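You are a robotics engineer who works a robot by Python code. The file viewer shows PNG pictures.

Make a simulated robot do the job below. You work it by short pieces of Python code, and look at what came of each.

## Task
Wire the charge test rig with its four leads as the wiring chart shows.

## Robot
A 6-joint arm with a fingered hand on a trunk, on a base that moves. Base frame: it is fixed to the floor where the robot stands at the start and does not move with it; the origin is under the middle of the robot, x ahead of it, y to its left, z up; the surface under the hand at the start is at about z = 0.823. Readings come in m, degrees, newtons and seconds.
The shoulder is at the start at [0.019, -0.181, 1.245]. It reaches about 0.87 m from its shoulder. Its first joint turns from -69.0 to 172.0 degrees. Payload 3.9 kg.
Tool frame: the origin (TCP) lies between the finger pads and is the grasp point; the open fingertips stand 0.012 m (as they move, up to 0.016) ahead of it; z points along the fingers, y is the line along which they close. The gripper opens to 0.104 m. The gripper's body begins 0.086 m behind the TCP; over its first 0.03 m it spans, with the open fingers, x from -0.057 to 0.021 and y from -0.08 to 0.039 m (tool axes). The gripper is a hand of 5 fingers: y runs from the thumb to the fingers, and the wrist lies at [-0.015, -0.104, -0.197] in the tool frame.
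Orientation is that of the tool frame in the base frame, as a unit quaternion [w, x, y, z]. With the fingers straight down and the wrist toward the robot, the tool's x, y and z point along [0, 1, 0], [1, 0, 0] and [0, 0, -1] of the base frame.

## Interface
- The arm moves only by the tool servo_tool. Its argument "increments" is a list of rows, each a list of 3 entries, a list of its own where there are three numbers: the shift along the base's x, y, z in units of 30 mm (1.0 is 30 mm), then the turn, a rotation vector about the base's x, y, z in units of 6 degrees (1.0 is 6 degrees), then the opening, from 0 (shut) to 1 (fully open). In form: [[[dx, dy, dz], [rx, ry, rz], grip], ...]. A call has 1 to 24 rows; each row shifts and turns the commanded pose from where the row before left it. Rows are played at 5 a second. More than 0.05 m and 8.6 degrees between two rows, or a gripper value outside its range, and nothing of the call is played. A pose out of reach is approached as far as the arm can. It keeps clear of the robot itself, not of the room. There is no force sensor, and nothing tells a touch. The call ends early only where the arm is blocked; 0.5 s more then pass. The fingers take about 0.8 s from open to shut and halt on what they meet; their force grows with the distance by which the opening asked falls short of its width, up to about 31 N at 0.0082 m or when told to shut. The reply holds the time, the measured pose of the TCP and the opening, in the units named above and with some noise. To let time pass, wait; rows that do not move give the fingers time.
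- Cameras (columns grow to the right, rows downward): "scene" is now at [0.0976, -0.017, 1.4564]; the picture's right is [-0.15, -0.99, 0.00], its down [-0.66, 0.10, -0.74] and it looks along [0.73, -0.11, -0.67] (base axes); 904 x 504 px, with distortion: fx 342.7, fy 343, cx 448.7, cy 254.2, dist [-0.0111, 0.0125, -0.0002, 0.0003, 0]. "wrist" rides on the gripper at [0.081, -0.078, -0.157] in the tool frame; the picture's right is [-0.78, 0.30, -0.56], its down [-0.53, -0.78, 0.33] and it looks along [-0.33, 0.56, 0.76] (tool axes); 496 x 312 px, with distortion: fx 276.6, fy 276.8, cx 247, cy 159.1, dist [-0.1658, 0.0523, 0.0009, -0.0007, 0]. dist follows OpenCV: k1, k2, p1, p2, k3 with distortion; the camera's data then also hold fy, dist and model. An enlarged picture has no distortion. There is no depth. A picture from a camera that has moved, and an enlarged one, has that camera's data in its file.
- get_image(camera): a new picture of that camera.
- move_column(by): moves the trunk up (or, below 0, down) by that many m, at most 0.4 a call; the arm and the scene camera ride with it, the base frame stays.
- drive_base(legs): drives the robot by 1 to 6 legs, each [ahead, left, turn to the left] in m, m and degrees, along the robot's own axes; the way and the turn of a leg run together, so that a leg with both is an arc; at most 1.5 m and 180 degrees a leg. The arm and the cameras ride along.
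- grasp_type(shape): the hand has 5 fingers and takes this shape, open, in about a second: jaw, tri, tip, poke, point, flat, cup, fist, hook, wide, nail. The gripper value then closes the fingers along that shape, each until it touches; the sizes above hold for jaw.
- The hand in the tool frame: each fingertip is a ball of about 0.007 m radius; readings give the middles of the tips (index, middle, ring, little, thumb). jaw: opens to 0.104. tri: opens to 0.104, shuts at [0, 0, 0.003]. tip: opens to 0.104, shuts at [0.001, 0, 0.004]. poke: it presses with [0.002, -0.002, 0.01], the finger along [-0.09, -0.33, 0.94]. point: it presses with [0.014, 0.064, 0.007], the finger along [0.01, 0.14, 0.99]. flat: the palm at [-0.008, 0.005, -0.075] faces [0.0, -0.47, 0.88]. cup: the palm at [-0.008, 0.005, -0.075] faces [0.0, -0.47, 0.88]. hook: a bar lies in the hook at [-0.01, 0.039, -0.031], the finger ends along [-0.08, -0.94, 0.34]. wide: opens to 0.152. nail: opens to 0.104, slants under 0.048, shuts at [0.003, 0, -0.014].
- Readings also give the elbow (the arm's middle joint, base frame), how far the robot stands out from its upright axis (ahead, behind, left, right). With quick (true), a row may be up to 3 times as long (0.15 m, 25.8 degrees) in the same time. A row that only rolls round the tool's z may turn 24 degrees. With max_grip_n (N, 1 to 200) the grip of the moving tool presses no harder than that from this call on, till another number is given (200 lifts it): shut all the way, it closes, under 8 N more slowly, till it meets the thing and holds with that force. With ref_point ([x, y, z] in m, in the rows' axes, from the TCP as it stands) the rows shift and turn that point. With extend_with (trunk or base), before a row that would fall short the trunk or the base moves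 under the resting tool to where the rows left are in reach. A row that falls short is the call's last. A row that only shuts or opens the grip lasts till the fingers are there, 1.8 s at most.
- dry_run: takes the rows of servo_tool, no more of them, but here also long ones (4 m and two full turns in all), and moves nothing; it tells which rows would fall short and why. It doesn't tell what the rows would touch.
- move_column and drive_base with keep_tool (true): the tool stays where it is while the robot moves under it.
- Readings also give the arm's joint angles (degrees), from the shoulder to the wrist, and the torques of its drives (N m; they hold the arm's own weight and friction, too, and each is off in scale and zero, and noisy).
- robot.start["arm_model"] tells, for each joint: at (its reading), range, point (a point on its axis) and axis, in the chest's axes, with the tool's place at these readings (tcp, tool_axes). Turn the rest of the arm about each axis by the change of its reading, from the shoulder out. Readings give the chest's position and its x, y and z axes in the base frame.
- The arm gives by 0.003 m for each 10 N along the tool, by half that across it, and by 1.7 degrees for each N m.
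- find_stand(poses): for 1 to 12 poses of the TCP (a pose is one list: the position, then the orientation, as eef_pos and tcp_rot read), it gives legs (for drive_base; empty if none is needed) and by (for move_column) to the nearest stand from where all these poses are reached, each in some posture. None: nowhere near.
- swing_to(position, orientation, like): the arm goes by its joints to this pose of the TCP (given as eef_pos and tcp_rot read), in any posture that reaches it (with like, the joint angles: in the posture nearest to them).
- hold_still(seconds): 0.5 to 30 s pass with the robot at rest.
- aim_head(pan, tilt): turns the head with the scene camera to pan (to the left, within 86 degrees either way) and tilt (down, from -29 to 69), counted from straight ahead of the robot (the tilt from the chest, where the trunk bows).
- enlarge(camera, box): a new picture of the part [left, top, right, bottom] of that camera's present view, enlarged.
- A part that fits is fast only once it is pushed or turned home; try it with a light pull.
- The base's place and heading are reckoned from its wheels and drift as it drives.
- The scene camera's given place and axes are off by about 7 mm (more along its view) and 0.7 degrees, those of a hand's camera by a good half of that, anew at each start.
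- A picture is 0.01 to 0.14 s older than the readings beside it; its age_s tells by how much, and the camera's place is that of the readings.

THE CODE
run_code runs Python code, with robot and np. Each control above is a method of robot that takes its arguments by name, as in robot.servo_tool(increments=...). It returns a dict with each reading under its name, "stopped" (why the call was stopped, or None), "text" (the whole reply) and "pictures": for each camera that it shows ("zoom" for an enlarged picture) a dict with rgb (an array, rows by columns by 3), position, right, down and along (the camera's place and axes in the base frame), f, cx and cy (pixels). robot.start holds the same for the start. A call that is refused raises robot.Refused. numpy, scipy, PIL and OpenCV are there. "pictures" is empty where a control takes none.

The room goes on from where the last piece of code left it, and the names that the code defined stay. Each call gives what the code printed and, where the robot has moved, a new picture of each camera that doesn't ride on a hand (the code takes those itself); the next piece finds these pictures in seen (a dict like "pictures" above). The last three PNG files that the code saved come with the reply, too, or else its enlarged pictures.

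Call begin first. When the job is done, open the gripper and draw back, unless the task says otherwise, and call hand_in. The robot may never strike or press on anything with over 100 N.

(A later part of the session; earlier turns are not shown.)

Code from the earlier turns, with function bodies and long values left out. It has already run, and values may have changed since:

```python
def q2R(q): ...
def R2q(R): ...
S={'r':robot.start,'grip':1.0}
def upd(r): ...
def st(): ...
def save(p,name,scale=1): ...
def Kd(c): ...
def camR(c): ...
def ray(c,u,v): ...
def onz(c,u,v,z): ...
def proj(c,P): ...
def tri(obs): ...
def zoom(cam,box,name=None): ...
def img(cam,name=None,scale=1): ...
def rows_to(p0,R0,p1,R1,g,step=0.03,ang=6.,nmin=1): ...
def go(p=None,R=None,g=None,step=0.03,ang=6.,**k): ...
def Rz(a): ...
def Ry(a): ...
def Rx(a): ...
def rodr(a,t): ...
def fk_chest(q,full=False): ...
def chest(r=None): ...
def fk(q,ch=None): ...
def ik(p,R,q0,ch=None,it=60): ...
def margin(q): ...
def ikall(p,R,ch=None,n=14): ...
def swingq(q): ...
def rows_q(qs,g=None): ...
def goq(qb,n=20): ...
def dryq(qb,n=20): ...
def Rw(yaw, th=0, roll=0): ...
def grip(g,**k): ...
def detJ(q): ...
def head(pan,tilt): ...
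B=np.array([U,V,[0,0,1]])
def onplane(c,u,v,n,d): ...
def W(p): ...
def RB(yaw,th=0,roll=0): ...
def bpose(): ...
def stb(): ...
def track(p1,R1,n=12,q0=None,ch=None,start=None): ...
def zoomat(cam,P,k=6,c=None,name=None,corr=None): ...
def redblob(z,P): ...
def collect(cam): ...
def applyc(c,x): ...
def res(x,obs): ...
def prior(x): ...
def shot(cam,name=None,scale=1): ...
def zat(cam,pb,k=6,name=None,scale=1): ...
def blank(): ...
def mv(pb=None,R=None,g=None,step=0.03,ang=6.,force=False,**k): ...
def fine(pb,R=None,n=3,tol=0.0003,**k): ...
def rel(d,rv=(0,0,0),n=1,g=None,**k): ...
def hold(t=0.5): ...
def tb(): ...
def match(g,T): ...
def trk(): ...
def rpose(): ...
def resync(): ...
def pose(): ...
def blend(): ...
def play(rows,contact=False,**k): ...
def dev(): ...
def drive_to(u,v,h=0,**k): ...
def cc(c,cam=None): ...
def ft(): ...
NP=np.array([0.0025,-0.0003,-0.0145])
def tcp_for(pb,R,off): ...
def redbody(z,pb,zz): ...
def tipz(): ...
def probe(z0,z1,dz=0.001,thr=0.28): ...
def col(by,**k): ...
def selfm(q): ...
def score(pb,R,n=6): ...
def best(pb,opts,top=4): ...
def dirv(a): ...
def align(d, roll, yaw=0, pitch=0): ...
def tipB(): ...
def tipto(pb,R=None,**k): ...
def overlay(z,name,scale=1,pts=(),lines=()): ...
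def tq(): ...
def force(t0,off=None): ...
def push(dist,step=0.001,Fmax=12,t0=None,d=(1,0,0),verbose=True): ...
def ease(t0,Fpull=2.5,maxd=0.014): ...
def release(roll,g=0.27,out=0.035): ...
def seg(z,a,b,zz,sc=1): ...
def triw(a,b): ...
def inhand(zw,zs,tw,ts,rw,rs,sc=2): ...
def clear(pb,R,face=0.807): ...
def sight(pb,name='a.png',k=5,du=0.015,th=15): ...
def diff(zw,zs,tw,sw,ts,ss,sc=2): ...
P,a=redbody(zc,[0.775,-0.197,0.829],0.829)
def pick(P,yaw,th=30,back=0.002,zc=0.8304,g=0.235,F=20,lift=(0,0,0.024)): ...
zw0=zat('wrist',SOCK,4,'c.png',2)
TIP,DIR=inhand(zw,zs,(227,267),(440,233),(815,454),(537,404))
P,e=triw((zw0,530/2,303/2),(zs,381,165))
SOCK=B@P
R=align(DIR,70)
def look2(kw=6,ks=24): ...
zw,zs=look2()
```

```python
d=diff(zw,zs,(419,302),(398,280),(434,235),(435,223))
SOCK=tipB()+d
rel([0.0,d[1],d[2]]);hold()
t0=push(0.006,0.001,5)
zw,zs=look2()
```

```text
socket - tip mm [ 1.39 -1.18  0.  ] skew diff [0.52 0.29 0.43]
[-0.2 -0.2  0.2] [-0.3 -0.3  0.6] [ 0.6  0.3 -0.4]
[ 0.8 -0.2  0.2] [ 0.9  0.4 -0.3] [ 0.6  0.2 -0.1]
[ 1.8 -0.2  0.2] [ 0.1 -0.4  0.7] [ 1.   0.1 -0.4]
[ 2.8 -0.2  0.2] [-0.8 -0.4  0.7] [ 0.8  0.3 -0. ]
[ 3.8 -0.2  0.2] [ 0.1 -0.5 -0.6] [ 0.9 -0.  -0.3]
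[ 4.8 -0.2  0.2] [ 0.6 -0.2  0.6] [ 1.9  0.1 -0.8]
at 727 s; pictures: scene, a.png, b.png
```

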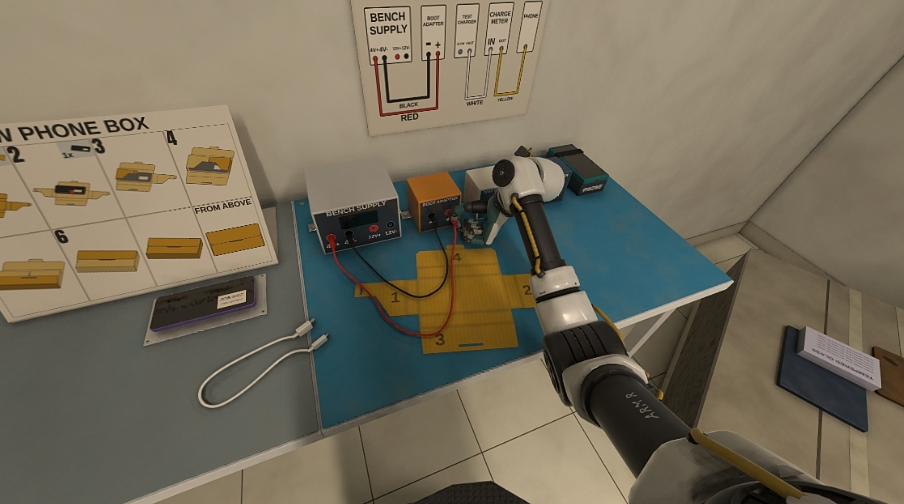

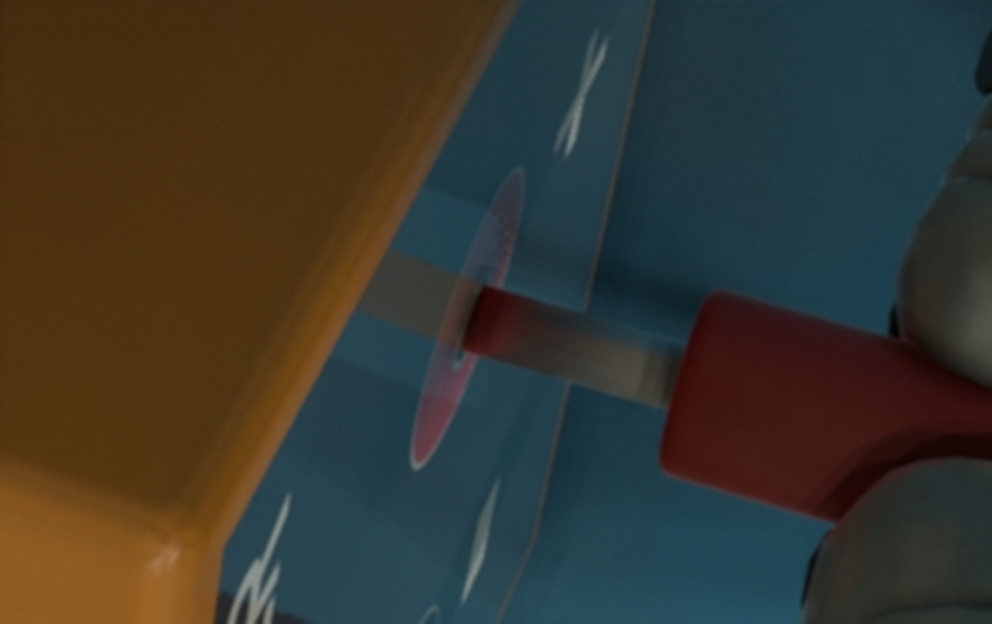

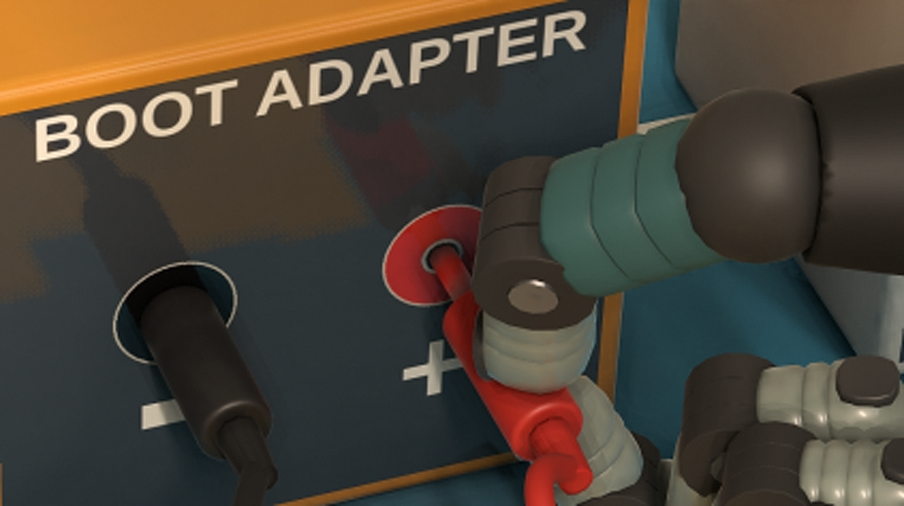

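```python
grip(0,max_grip_n=28)
push(0.021,0.0015,19,t0)
zw=zat('wrist',SOCK-[0.01,0,0],5,'a.png',1.5);zs=zat('scene',SOCK-[0.005,0.0,0],24,'b.png');print(ft())
```

```text
[ 6.3 -0.2  0.2] [ 0.1 -0.7 -1.8] [ 3.8 -0.   0.3]
[ 7.8 -0.2  0.2] [-0.7  0.1 -0.5] [ 4.4 -0.5 -1.9]
[ 9.3 -0.2  0.2] [-0.9 -0.7 -0.4] [ 5.1 -0.5 -3.2]
[10.8 -0.2  0.2] [-0.5  0.3 -0.5] [ 3.7 -0.8 -2. ]
[12.3 -0.2  0.2] [-0.5 -1.1  1.4] [ 7.7 -1.  -2.6]
[13.8 -0.2  0.2] [-2.5  1.  -0.1] [ 6.7 -1.  -0.8]
[15.3 -0.2  0.2] [-2.8  0.7  0.3] [ 9.5 -1.  -1.8]
[16.8 -0.2  0.2] [-4.2  0.6  0.3] [11.4 -1.  -2.6]
[18.3 -0.2  0.2] [-4.   0.5 -0. ] [14.5 -0.8 -2.3]
[19.8 -0.2  0.2] [-3.8  0.9  0.1] [11.3 -1.4 -1.3]
[21.3 -0.2  0.2] [-3.9 -0.5  0.7] [12.7 -1.6 -1.9]
[22.8 -0.2  0.2] [-4.3 -0.8  0.3] [12.8 -2.2 -1.1]
[24.3 -0.2  0.2] [-5.5 -0.8  0.3] [17.  -1.9 -2.5]
[25.8 -0.2  0.2] [-6.7  0.6  1.8] [20.1 -2.3 -2.2]
(0.0005, [0.0042, 0.0073, -0.0126], [0.0013, -0.0122, -0.0154])
at 736 s; pictures: scene, a.png, b.png
```

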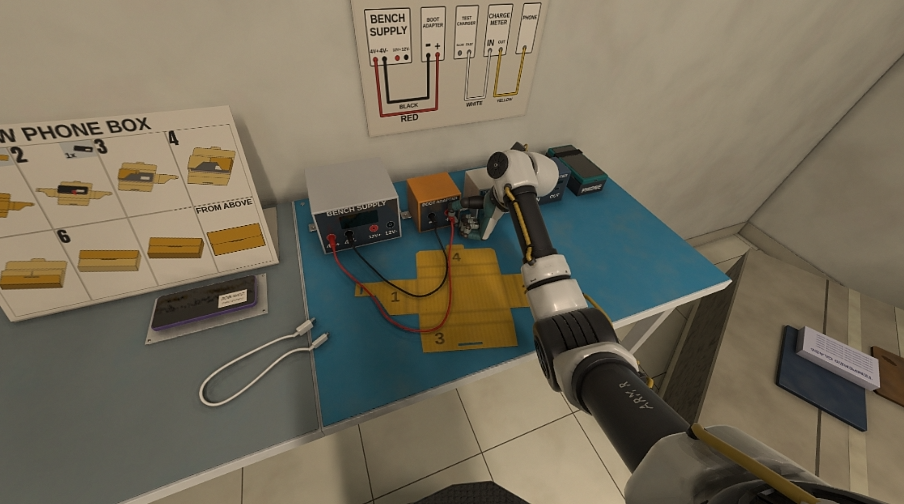

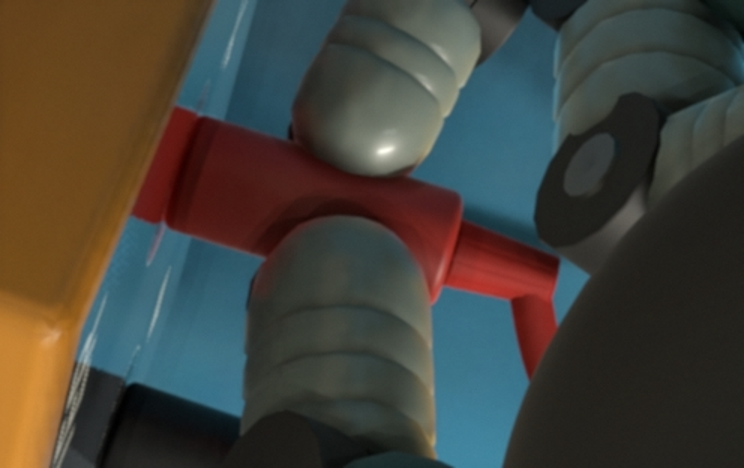

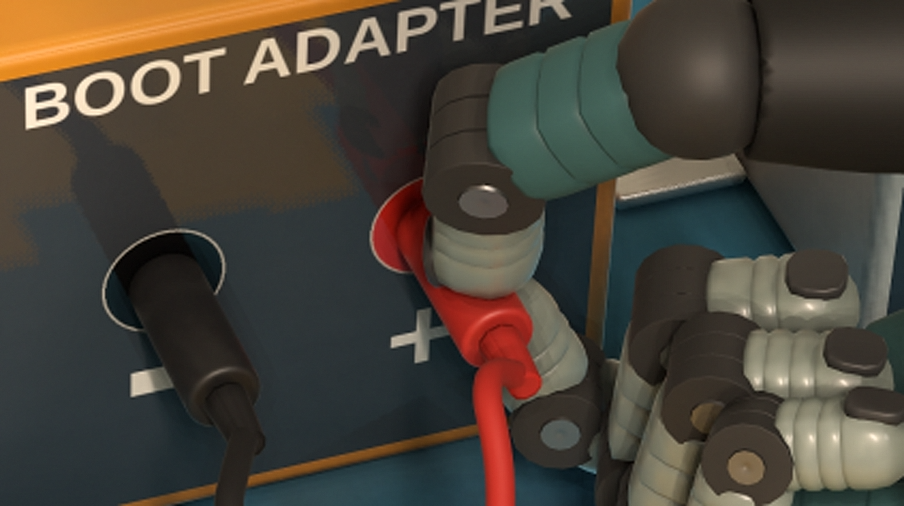

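```python
rel([-0.008,0,0],n=4,contact=True);print(force(t0),dev())
release(70)
mv([0.70,-0.25,0.95],RB(5,35,60))
drive_to(0.10,-0.20,0)
head(-15,45)
upd(robot.grasp_type(shape='tri'));grip(0.06)
R=RB(0,25,90);mv([0.70,-0.42,0.90],R);mv([0.70,-0.42,0.878],R,step=0.005);stb()
NP0=NP.copy();NP=np.zeros(3)
probe(0.876,0.855,thr=0.25)
NP=NP0
zs=zat('scene',[0.68,-0.46,0.86],6,'b.png');print(S['r']['fingertips'])
rel([0,0,0.02],n=2);
```

```text
[ 0.7993 -0.6465 -2.2022] [0.7 0.7 0.5]
t 745.4 tcpB [ 0.7004 -0.2499  0.95  ] w 0.0293 J [ 32.2  45.  101.3  63.2 -95.4 126.4] baseB [ 0.0983 -0.203 ] -0.8 chestz 1.1715
t 752.7 tcpB [ 0.7001 -0.4199  0.8778] w 0.0068 J [ 33.8  25.   86.3  71.9 -88.9 123. ] baseB [ 0.0984 -0.203 ] -0.8 chestz 1.1719
   [0.875, -0.0, -0.2, 0.12, 0.13]
   [0.874, -1.0, 0.5, 0.01, 0.13]
   [0.873, -0.2, -0.3, 0.01, 0.11]
   [0.872, 0.3, -0.1, 0.15, 0.1]
   [0.871, 0.2, -0.7, -0.09, -0.11]
   [0.87, 0.9, -0.9, -0.08, -0.11]
   [0.869, 0.6, -1.1, -0.34, -0.18]
   [0.868, 2.0, -2.0, -0.3, -0.34]
   [0.867, 3.8, -2.0, -0.7, -0.69]
[[0.0079, 0.0106, 0.0039], [-0.0085, 0.0093, 0.0031], [-0.0254, -0.0074, -0.0554], [-0.0364, -0.0078, -0.0618], [0.0008, -0.0117, 0.003]]
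at 758 s; pictures: scene, b.png
```

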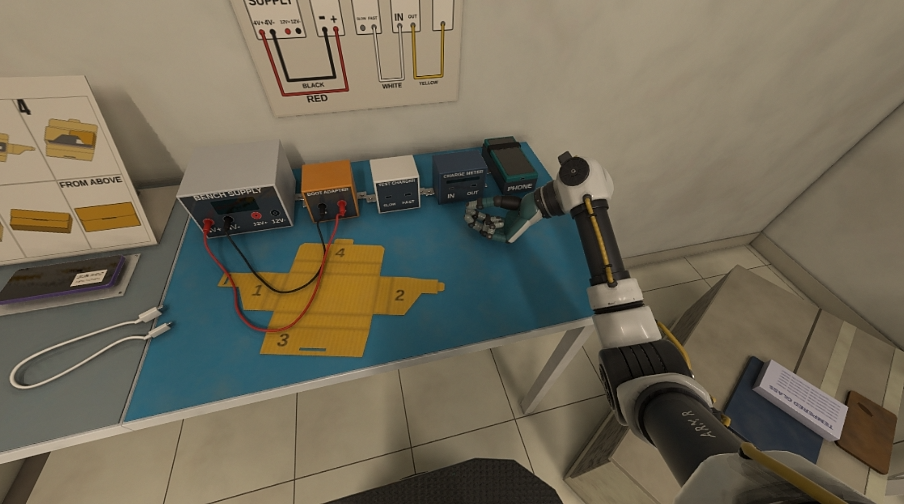

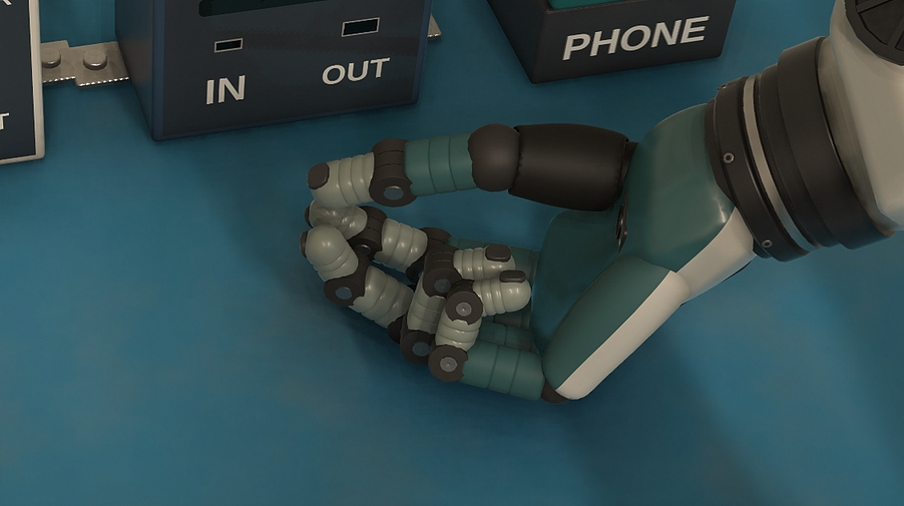

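```python
def contactz(z0,z1):
    rel([0,0,z0-(B@pose()[0])[2]],n=2);rel([0,0,-0.001],contact=True);t0=tq();out=[]
    while (B@pose()[0])[2]>z1:
        rel([0,0,-0.001],contact=True);F=force(t0,np.array([0,0.04,-0.05]));out.append((round((B@pose()[0])[2],4),round(float(F[2]),1)))
        if F[2]<-4:break
    rel([0,0,0.015],n=2);return [(float(a),b) for a,b in out[-6:]]
for sh in ('tri','tip','nail'):
    upd(robot.grasp_type(shape=sh));grip(0.04)
    mv([0.70,-0.42,0.885],RB(0,25,84))
    print(sh,contactz(0.875,0.855),ft())
```

```text
tri [(0.8688, 2.3), (0.8678, 0.7), (0.8668, 1.6), (0.8658, 0.4), (0.8648, -3.2), (0.8638, -5.0)] (0.004, [0.0087, 0.0089, 0.0038], [0.0001, -0.0104, 0.0026])
tip [(0.8629, -1.1), (0.8619, -1.0), (0.8609, -1.2), (0.8599, -1.3), (0.8589, -3.6), (0.8579, -4.8)] (0.0045, [0.002, 0.0084, 0.0044], [0.0005, -0.0099, 0.0024])
nail [(0.873, 0.9), (0.872, -0.1), (0.871, -0.3), (0.87, 0.7), (0.869, -1.3), (0.868, -4.0)] (0.0039, [0.0042, 0.01, -0.013], [0.0022, -0.0101, -0.015])
at 793 s; pictures: scene
```

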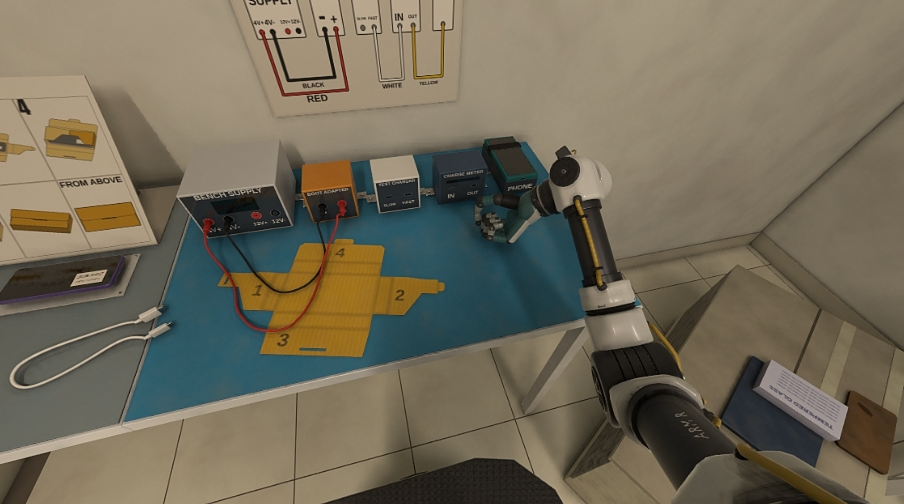

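```python
upd(robot.grasp_type(shape='tip'));grip(0.22)
mv([0.66,-0.42,0.95],RB(50,20,20));col(0.035,keep_tool=True)
mv([0.62,-0.42,0.94],RB(100,0,0))
drive_to(0.06,0.34,0)
head(-10,50)
mv([0.63,0.12,0.89],RB(110,0,0));stb()
zw=zat('wrist',[0.625,0.16,0.83],2.5,'a.png',2);zs=zat('scene',[0.625,0.16,0.83],14,'b.png')
```

```text
Traceback (most recent call last):
  File "code117", line 3, in <module>
    mv([0.66,-0.42,0.95],RB(50,20,20));col(0.035,keep_tool=True)
    ~~^^^^^^^^^^^^^^^^^^^^^^^^^^^^^^^^
  File "code28", line 16, in mv
    if (me>2e-3 or mm<0.5 or ms<0.025): raise RuntimeError(f'path bad q={np.round(q[idx])} margin={mm:.1f} err={me:.4f} sv={ms:.3f}')
                                        ^^^^^^^^^^^^^^^^^^^^^^^^^^^^^^^^^^^^^^^^^^^^^^^^^^^^^^^^^^^^^^^^^^^^^^^^^^^^^^^^^^^^^^^^^^^^^
RuntimeError: path bad q=[  45.    2.  102.    3. -115.   50.] margin=0.0 err=0.0185 sv=0.112
at 796 s; pictures: scene
```

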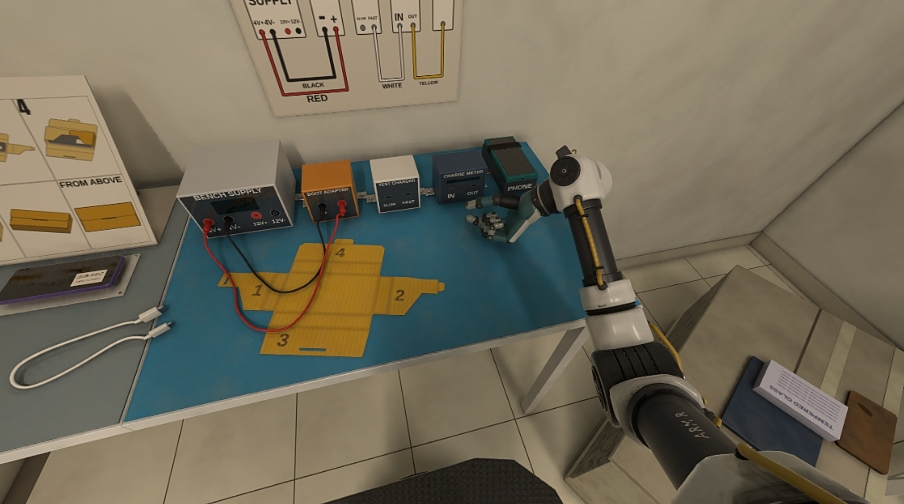

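```python
col(0.05)
mv([0.66,-0.44,0.94],RB(50,25,10))
mv([0.62,-0.43,0.94],RB(100,0,-5))
drive_to(0.06,0.34,0)
head(-10,50)
mv([0.63,0.12,0.89],RB(110,0,0));stb()
zw=zat('wrist',[0.625,0.16,0.83],2.5,'a.png',2);zs=zat('scene',[0.625,0.16,0.83],14,'b.png')
```

```text
t 796.9 tcpB [ 0.7    -0.4203  0.9335] w 0.0222 J [ 34.3  22.4  86.3  63.5 -92.6 123.2] baseB [ 0.0983 -0.203 ] -0.8 chestz 1.2199
t 806.6 tcpB [ 0.6193 -0.4305  0.9398] w 0.0222 J [ 25.    4.2 116.4  11.1 -97.   -5. ] baseB [0.0595 0.3448] -0.1 chestz 1.2202
t 808.7 tcpB [0.6296 0.1202 0.8903] w 0.0222 J [ 31.5   5.4  97.4  17.3 -90.8 -15.4] baseB [0.0596 0.3447] -0.1 chestz 1.2203
at 809 s; pictures: scene, a.png, b.png
```

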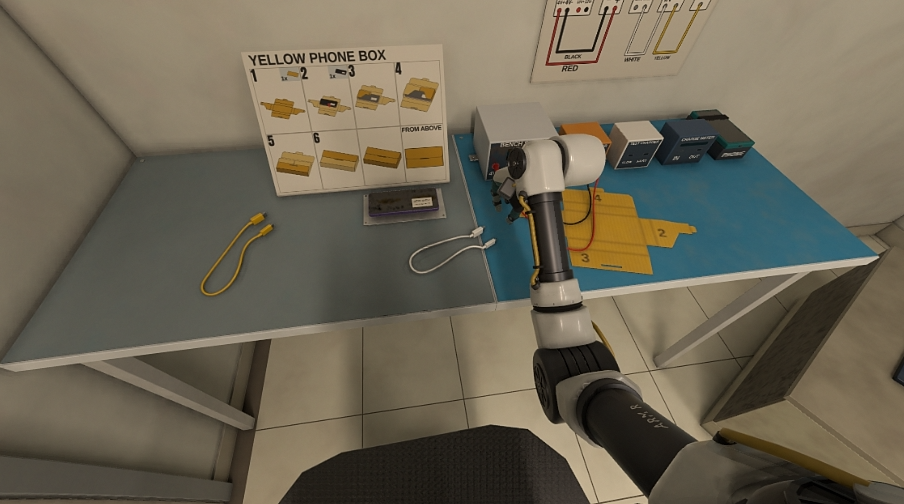

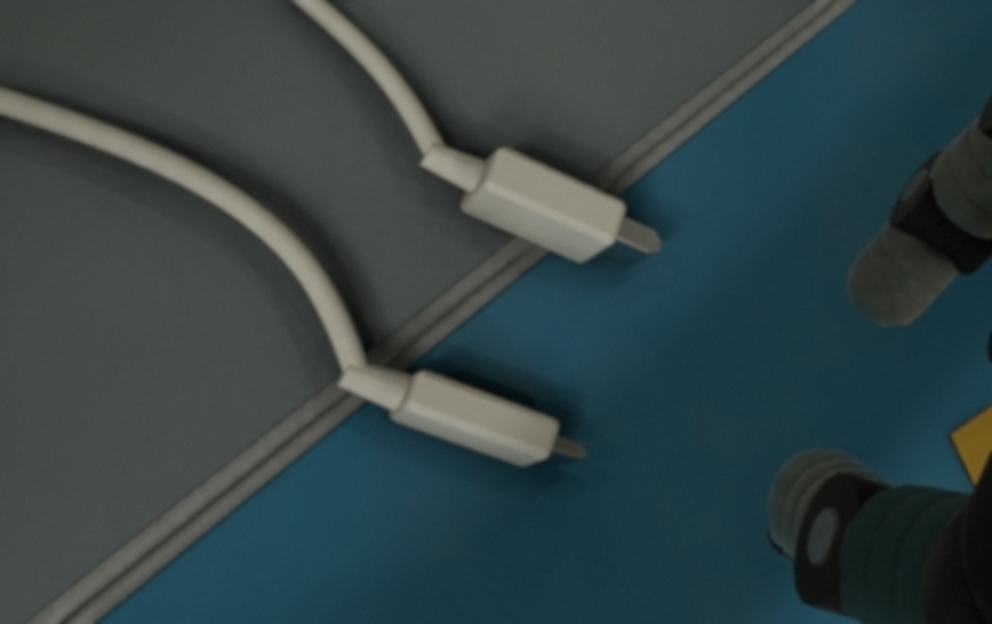

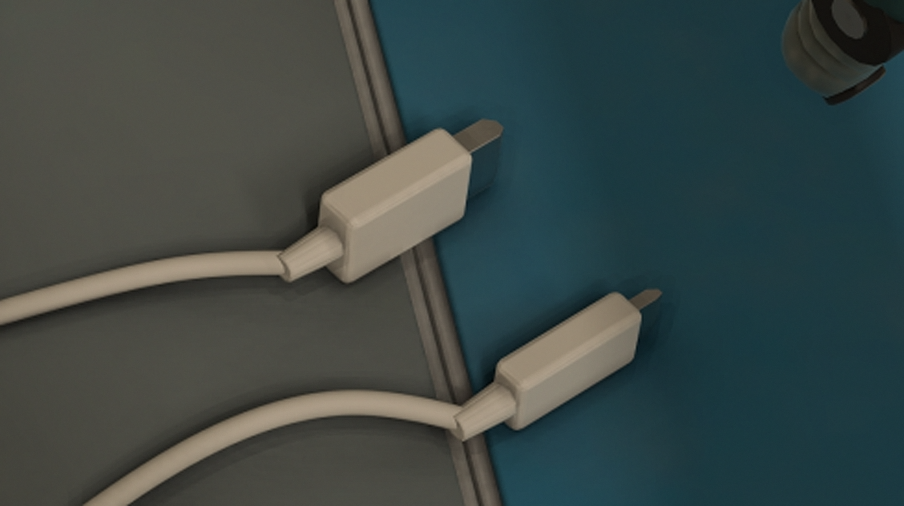

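```python
def t2(a,b): 
    P,e=triw((zw,a[0]/2,a[1]/2),(zs,*b));return B@P,e
for n,a,b in (('Atop',(557,190),(396,175)),('Ctop',(485,407),(570,338)),('Arear',(494,161),(334,211)),('Afront',(620,218),(457,140)),('Atip',(660,244),(500,126)),('Crear',(415,383),(509,374)),('Cfront',(554,432),(630,302)),('Ctip',(585,452),(660,291)),('Atail',(428,155),(286,266)),('Ctail',(345,377),(461,427))):
    P,e=t2(a,b);print(n,P,np.round(e*1000,1))
print(seg(zw,(620,218),(494,161),0.840,2),seg(zw,(554,432),(415,383),0.836,2))
```

```text
Atop [0.6392 0.1713 0.839 ] [-3.  -3.6 -1.5]
Ctop [0.6062 0.1505 0.8312] [-2.2 -4.8 -0.3]
Arear [0.634  0.1823 0.8381] [-3.  -3.4 -1.6]
Afront [0.6457 0.1599 0.838 ] [-2.9 -3.9 -1.4]
Atip [0.6515 0.1506 0.8328] [-2.6 -3.8 -1.1]
Crear [0.5999 0.1616 0.8322] [-2.2 -4.3 -0.5]
Cfront [0.6129 0.1387 0.8292] [-1.9 -4.8  0. ]
Ctip [0.6156 0.1317 0.8268] [-1.4 -3.9  0.2]
Atail [0.6281 0.1905 0.8322] [-2.5 -2.9 -1.4]
Ctail [0.5935 0.1697 0.828 ] [-2.  -3.6 -0.5]
(array([0.6446, 0.16  , 0.84  ]), array([0.6331, 0.1822, 0.84  ]), np.float64(-62.54292992619715)) (array([0.6103, 0.1398, 0.836 ]), array([0.5986, 0.1618, 0.836 ]), np.float64(-61.9287331501939))
at 809 s; pictures: none, as the robot has not moved
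```

```python
TP=np.array([0.0005,-0.0005,0.0035])
def tp(): p,R=pose();return B@(p+R@TP)
def pick2(P,yaw,th=0,zc=0.8322,g=0.19,F=15,lift=(0,0,0.024)):
    R=RB(yaw,th,0)
    grip(g,max_grip_n=200)
    mv(tcp_for([P[0],P[1],zc+0.03],R,TP),R,step=0.02)
    mv(tcp_for([P[0],P[1],zc],R,TP),R,step=0.006)
    a=zat('wrist',tp(),4)
    grip(0,max_grip_n=5);hold();print(ft())
    b=zat('wrist',tp(),4)
    rel(lift,n=4);grip(0,max_grip_n=F);print(ft())
    c=zat('wrist',tp(),4)
    save(np.hstack([a['rgb'],b['rgb'],c['rgb']]),'a.png')
pick2([0.6045,0.1508],118)
```

```text
(0.0, [0.0023, 0.0066, 0.0051], [-0.0002, -0.0104, 0.0027])
(0.0, [0.0015, 0.0061, 0.0051], [-0.0002, -0.0104, 0.0027])
at 816 s; pictures: scene, a.png
```

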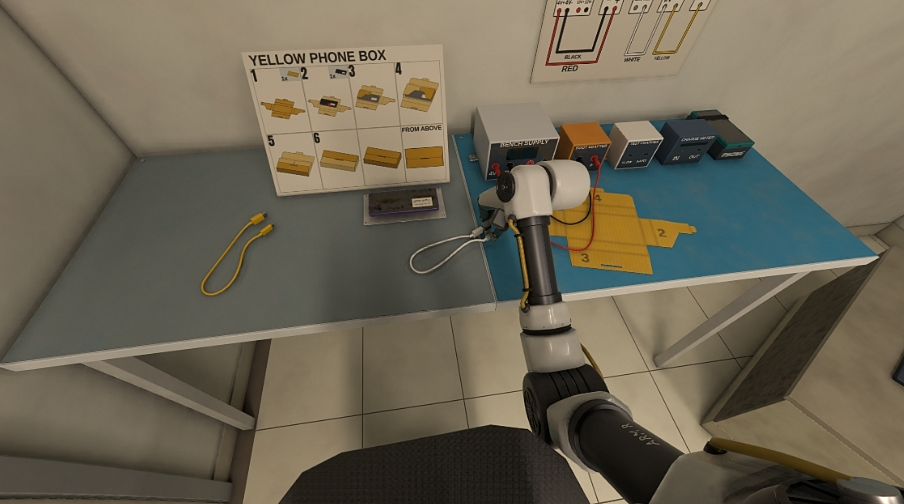

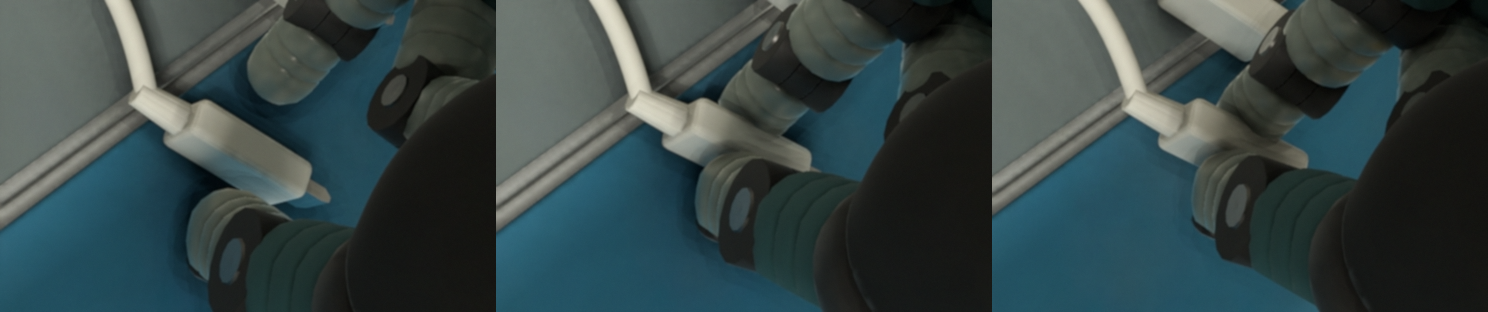

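```python
mv([0.56,0.12,0.88],RB(130,0,0),step=0.01,ang=3)
drive_to(0.02,0.14,0)
mv([0.545,-0.10,0.865],RB(175,0,0),step=0.01,ang=3);stb()
head(0,50)
zs=zat('scene',[0.58,0.03,0.83],3.2,'b.png');print(ft())
```

```text
t 821.4 tcpB [0.5602 0.1196 0.8795] w 0.0 J [ 22.2  14.5 109.8  36.9 -96.1 -26.2] baseB [0.0211 0.1386] 0.0 chestz 1.2206
t 825.1 tcpB [ 0.5449 -0.0998  0.8637] w 0.0 J [  39.1   16.1   81.4   54.9 -110.6  -70.3] baseB [0.0211 0.1386] 0.0 chestz 1.2197
(0.0, [0.0015, 0.0061, 0.0051], [-0.0002, -0.0104, 0.0027])
at 826 s; pictures: scene, b.png
```

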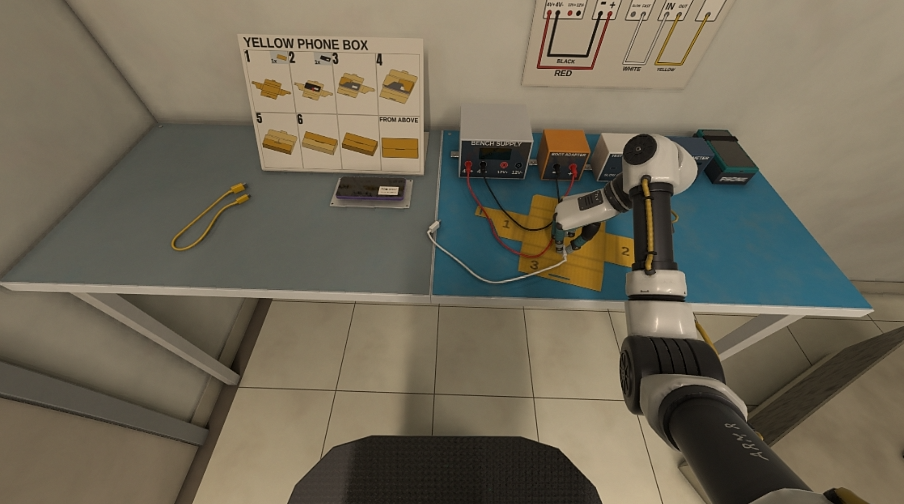

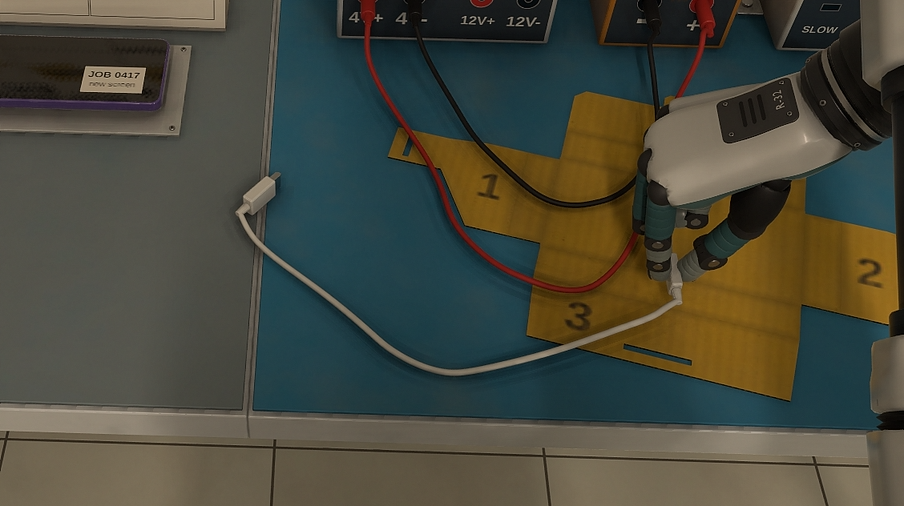

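```python
def put2(P,R,zc,g=0.19):
    mv(tcp_for([P[0],P[1],zc+0.012],R,TP),R,step=0.01,ang=3)
    mv(tcp_for([P[0],P[1],zc],R,TP),R,step=0.003)
    a=zat('wrist',tp(),4)
    grip(0,max_grip_n=5)
    for gg in (0.08,0.12,g): grip(gg)
    b=zat('wrist',tp(),4)
    rel([0,0,0.04],n=5)
    c=zat('wrist',[P[0],P[1],0.83],4)
    save(np.hstack([a['rgb'],b['rgb'],c['rgb']]),'a.png')
put2([0.555,-0.15],RB(185,0,0),0.8338)
zs=zat('scene',[0.58,0.03,0.83],3.2,'b.png')
```

```text
at 835 s; pictures: scene, a.png, b.png
```

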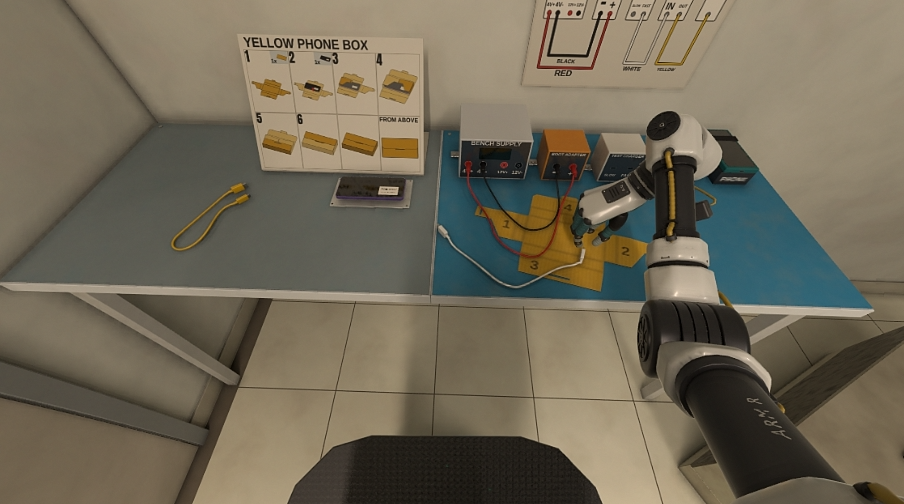

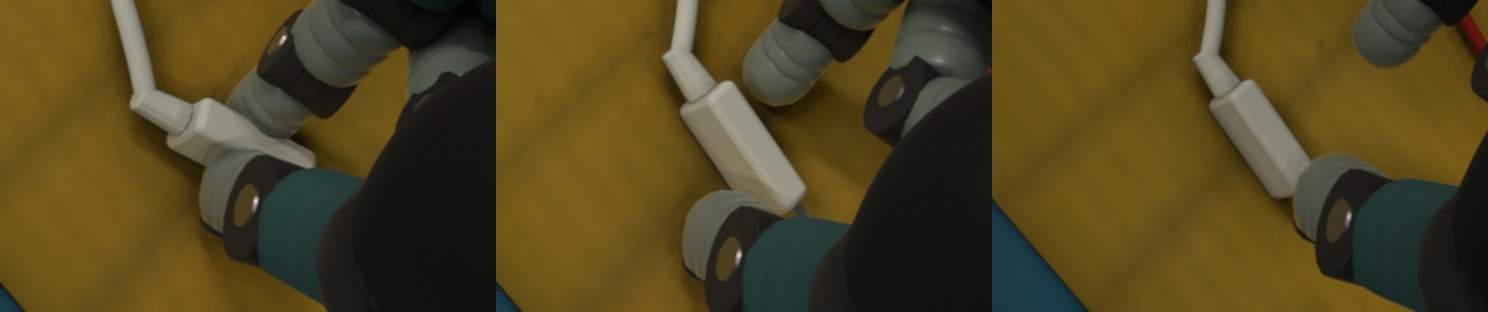

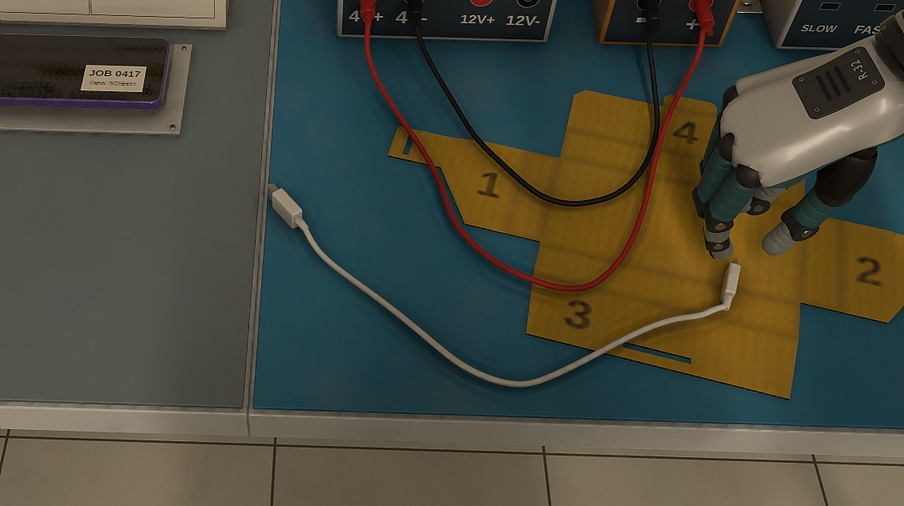

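```python
P=B@onz(zs,287,205,0.835);print(P)
mv([0.56,-0.10,0.95],RB(110,0,-10));mv([0.60,-0.14,0.95],RB(40,30,0))
drive_to(0.08,0.42,0)
R=RB(35,33,0);mv(tcp_for(P-0.035*dirv(35)+[0,0,0.04],R,TP),R);stb()
zw=zat('wrist',P,3,'a.png',2)
```

```text
[0.6163 0.1426 0.835 ]
t 842.6 tcpB [ 0.5999 -0.1402  0.9497] w 0.0185 J [ 26.6   5.8 106.2  -6.3 -85.5  57.8] baseB [0.0755 0.4215] -0.3 chestz 1.2202
t 844.6 tcpB [0.5867 0.119  0.8771] w 0.0185 J [  7.1  11.4 115.1  -5.4 -74.6  69.1] baseB [0.0755 0.4215] -0.3 chestz 1.2204
at 845 s; pictures: scene, a.png
```

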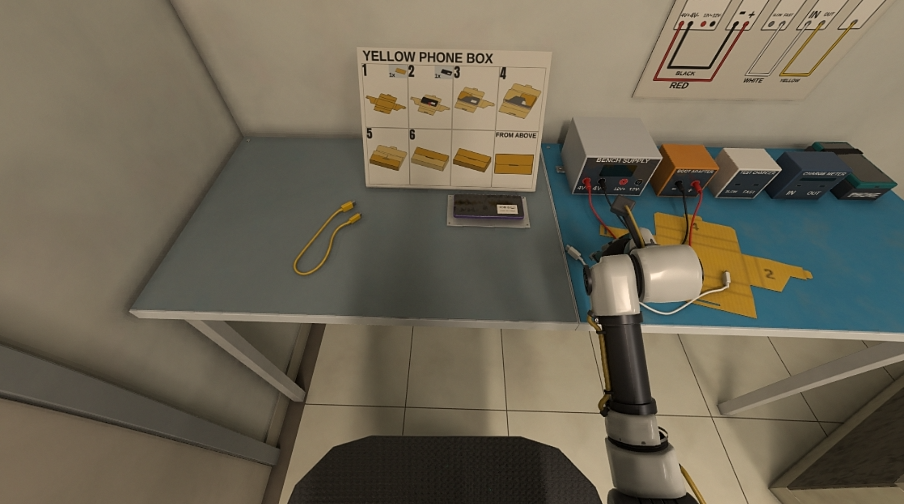

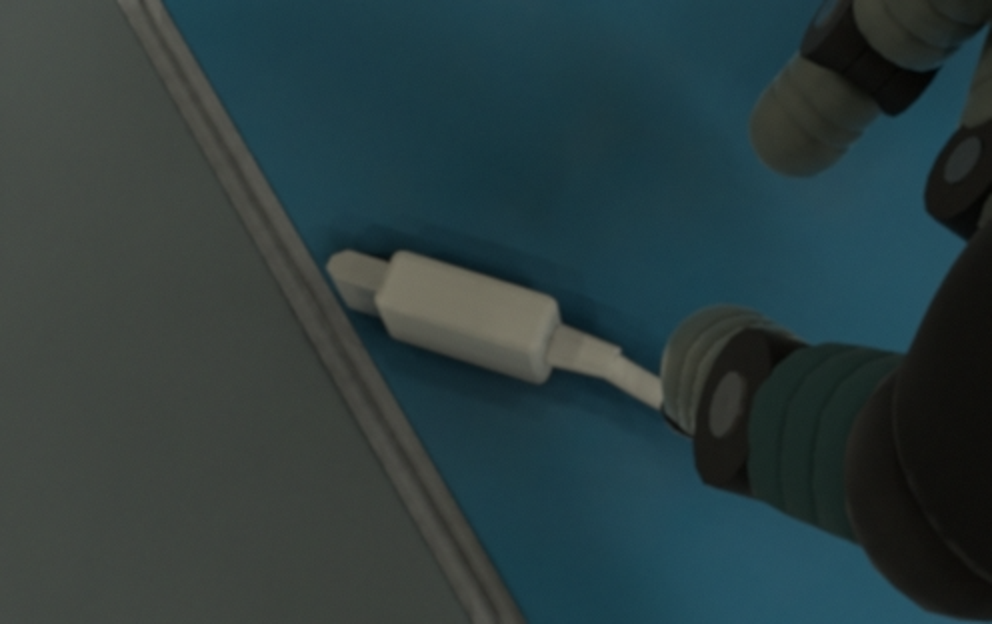

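```python
P=B@onz(zw,466/2,298/2,0.840);A,C,yaw=seg(zw,(387,273),(546,322),0.840,2);print(P,yaw,np.linalg.norm(A-C))
pick2(P-0.002*dirv(yaw),yaw,th=35,zc=0.8322,F=20)
```

```text
[0.6176 0.1491 0.84  ] 35.763331628797424 0.024757502179234087
(0.0025, [0.0023, 0.0089, 0.0041], [0.0008, -0.0114, 0.004])
(0.0016, [0.002, 0.0094, 0.005], [0.0005, -0.0096, 0.0036])
at 851 s; pictures: scene, a.png
```

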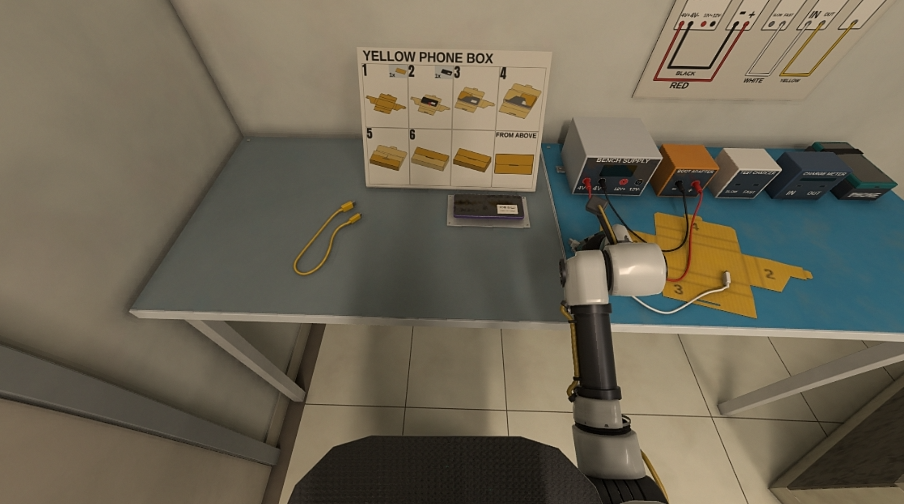

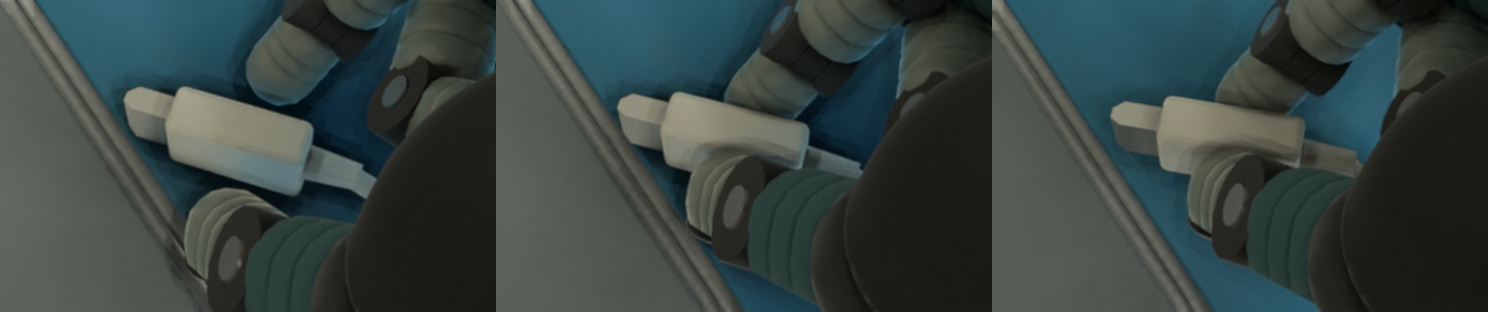

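```python
R=RB(25,35,0);mv(tcp_for([0.60,0.10,0.94],R,TP),R,step=0.01,ang=3)
col(0.06)
drive_to(0.075,0.30,0)
col(0.05)
drive_to(0.075,0.14,0)
head(-10,52)
zs=zat('scene',[0.58,-0.1,0.85],3.2,'b.png');print(ft());stb()
```

```text
t 855.2 tcpB [0.5994 0.0972 1.0011] w 0.0027 J [ 14.4  10.5 115.6 -11.5 -84.8  74.9] baseB [0.0755 0.4215] -0.3 chestz 1.2777
t 857.4 tcpB [0.5994 0.0972 1.0011] w 0.0015 J [ 14.5  10.3 115.8 -11.7 -85.1  74.7] baseB [0.0792 0.2996] 0.2 chestz 1.2788
t 858.7 tcpB [ 0.6012 -0.0246  1.0523] w 0.0015 J [ 14.1  10.1 114.9 -11.8 -84.6  74.7] baseB [0.0792 0.2998] 0.2 chestz 1.3293
t 860.9 tcpB [ 0.6012 -0.0246  1.0523] w 0.0016 J [ 14.1  10.3 114.9 -11.8 -84.6  74.7] baseB [0.0666 0.1365] -0.3 chestz 1.3287
(0.0016, [0.0014, 0.0084, 0.004], [0.0009, -0.0109, 0.0031])
t 862.1 tcpB [ 0.5917 -0.1903  1.0523] w 0.0016 J [ 14.   10.3 114.9 -11.7 -84.6  74.8] baseB [0.0665 0.1366] -0.3 chestz 1.3287
at 862 s; pictures: scene, b.png
```

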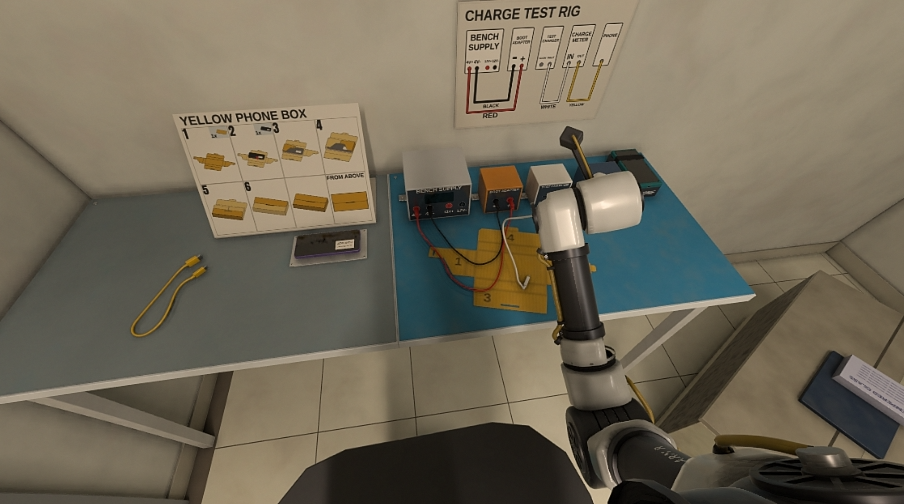

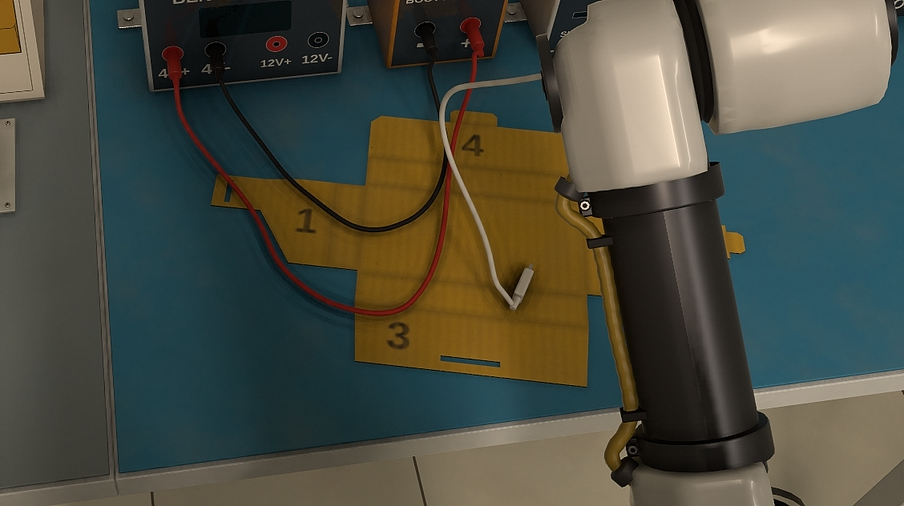

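```python
drive_to(0.10,0.0,0)
col(-0.10)
R=RB(5,35,40);mv(tcp_for([0.70,-0.315,0.91],R,TP),R,step=0.01,ang=3)
drive_to(0.14,-0.03,0,keep_tool=True);col(-0.05,keep_tool=True)
head(-22,42)
R=RB(3,35,80);mv(tcp_for([0.745,-0.305,0.878],R,TP),R,step=0.01,ang=3);hold();stb();print(ft())
SOCK=np.array([0.803,-0.307,0.868])
zw0=zat('wrist',SOCK,4,'c.png',2)
zw=zat('wrist',tp()+[0.008,0,0],5,'a.png',2);zs=zat('scene',tp()+[0.03,0.0,0],16,'b.png')
```

```text
t 864.9 tcpB [ 0.5917 -0.1903  1.0523] w 0.0033 J [ 14.1  10.2 115.  -11.9 -84.6  74.7] baseB [ 0.1081 -0.0016] 0.0 chestz 1.3293
t 866.8 tcpB [ 0.6273 -0.3269  0.9522] w 0.0033 J [ 15.   11.  117.6 -11.3 -85.9  75. ] baseB [ 0.1081 -0.0015] 0.0 chestz 1.2273
t 872.2 tcpB [ 0.6976 -0.3173  0.9112] w 0.0026 J [ 24.5  13.9 104.5  13.5 -98.6 110.7] baseB [ 0.1426 -0.0352] 0.1 chestz 1.2283
t 873.7 tcpB [ 0.6993 -0.3178  0.9123] w 0.0026 J [  30.2   15.7  110.4   16.  -107.5  112.8] baseB [ 0.1424 -0.0351] 0.1 chestz 1.1785
t 878.6 tcpB [ 0.7428 -0.3082  0.8775] w 0.0026 J [ 30.8  29.8  89.8  64.1 -85.6 125.8] baseB [ 0.1424 -0.0351] 0.1 chestz 1.1783
(0.0026, [0.0014, 0.0084, 0.004], [0.0008, -0.0098, 0.0039])
at 879 s; pictures: scene, c.png, a.png, b.png
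```

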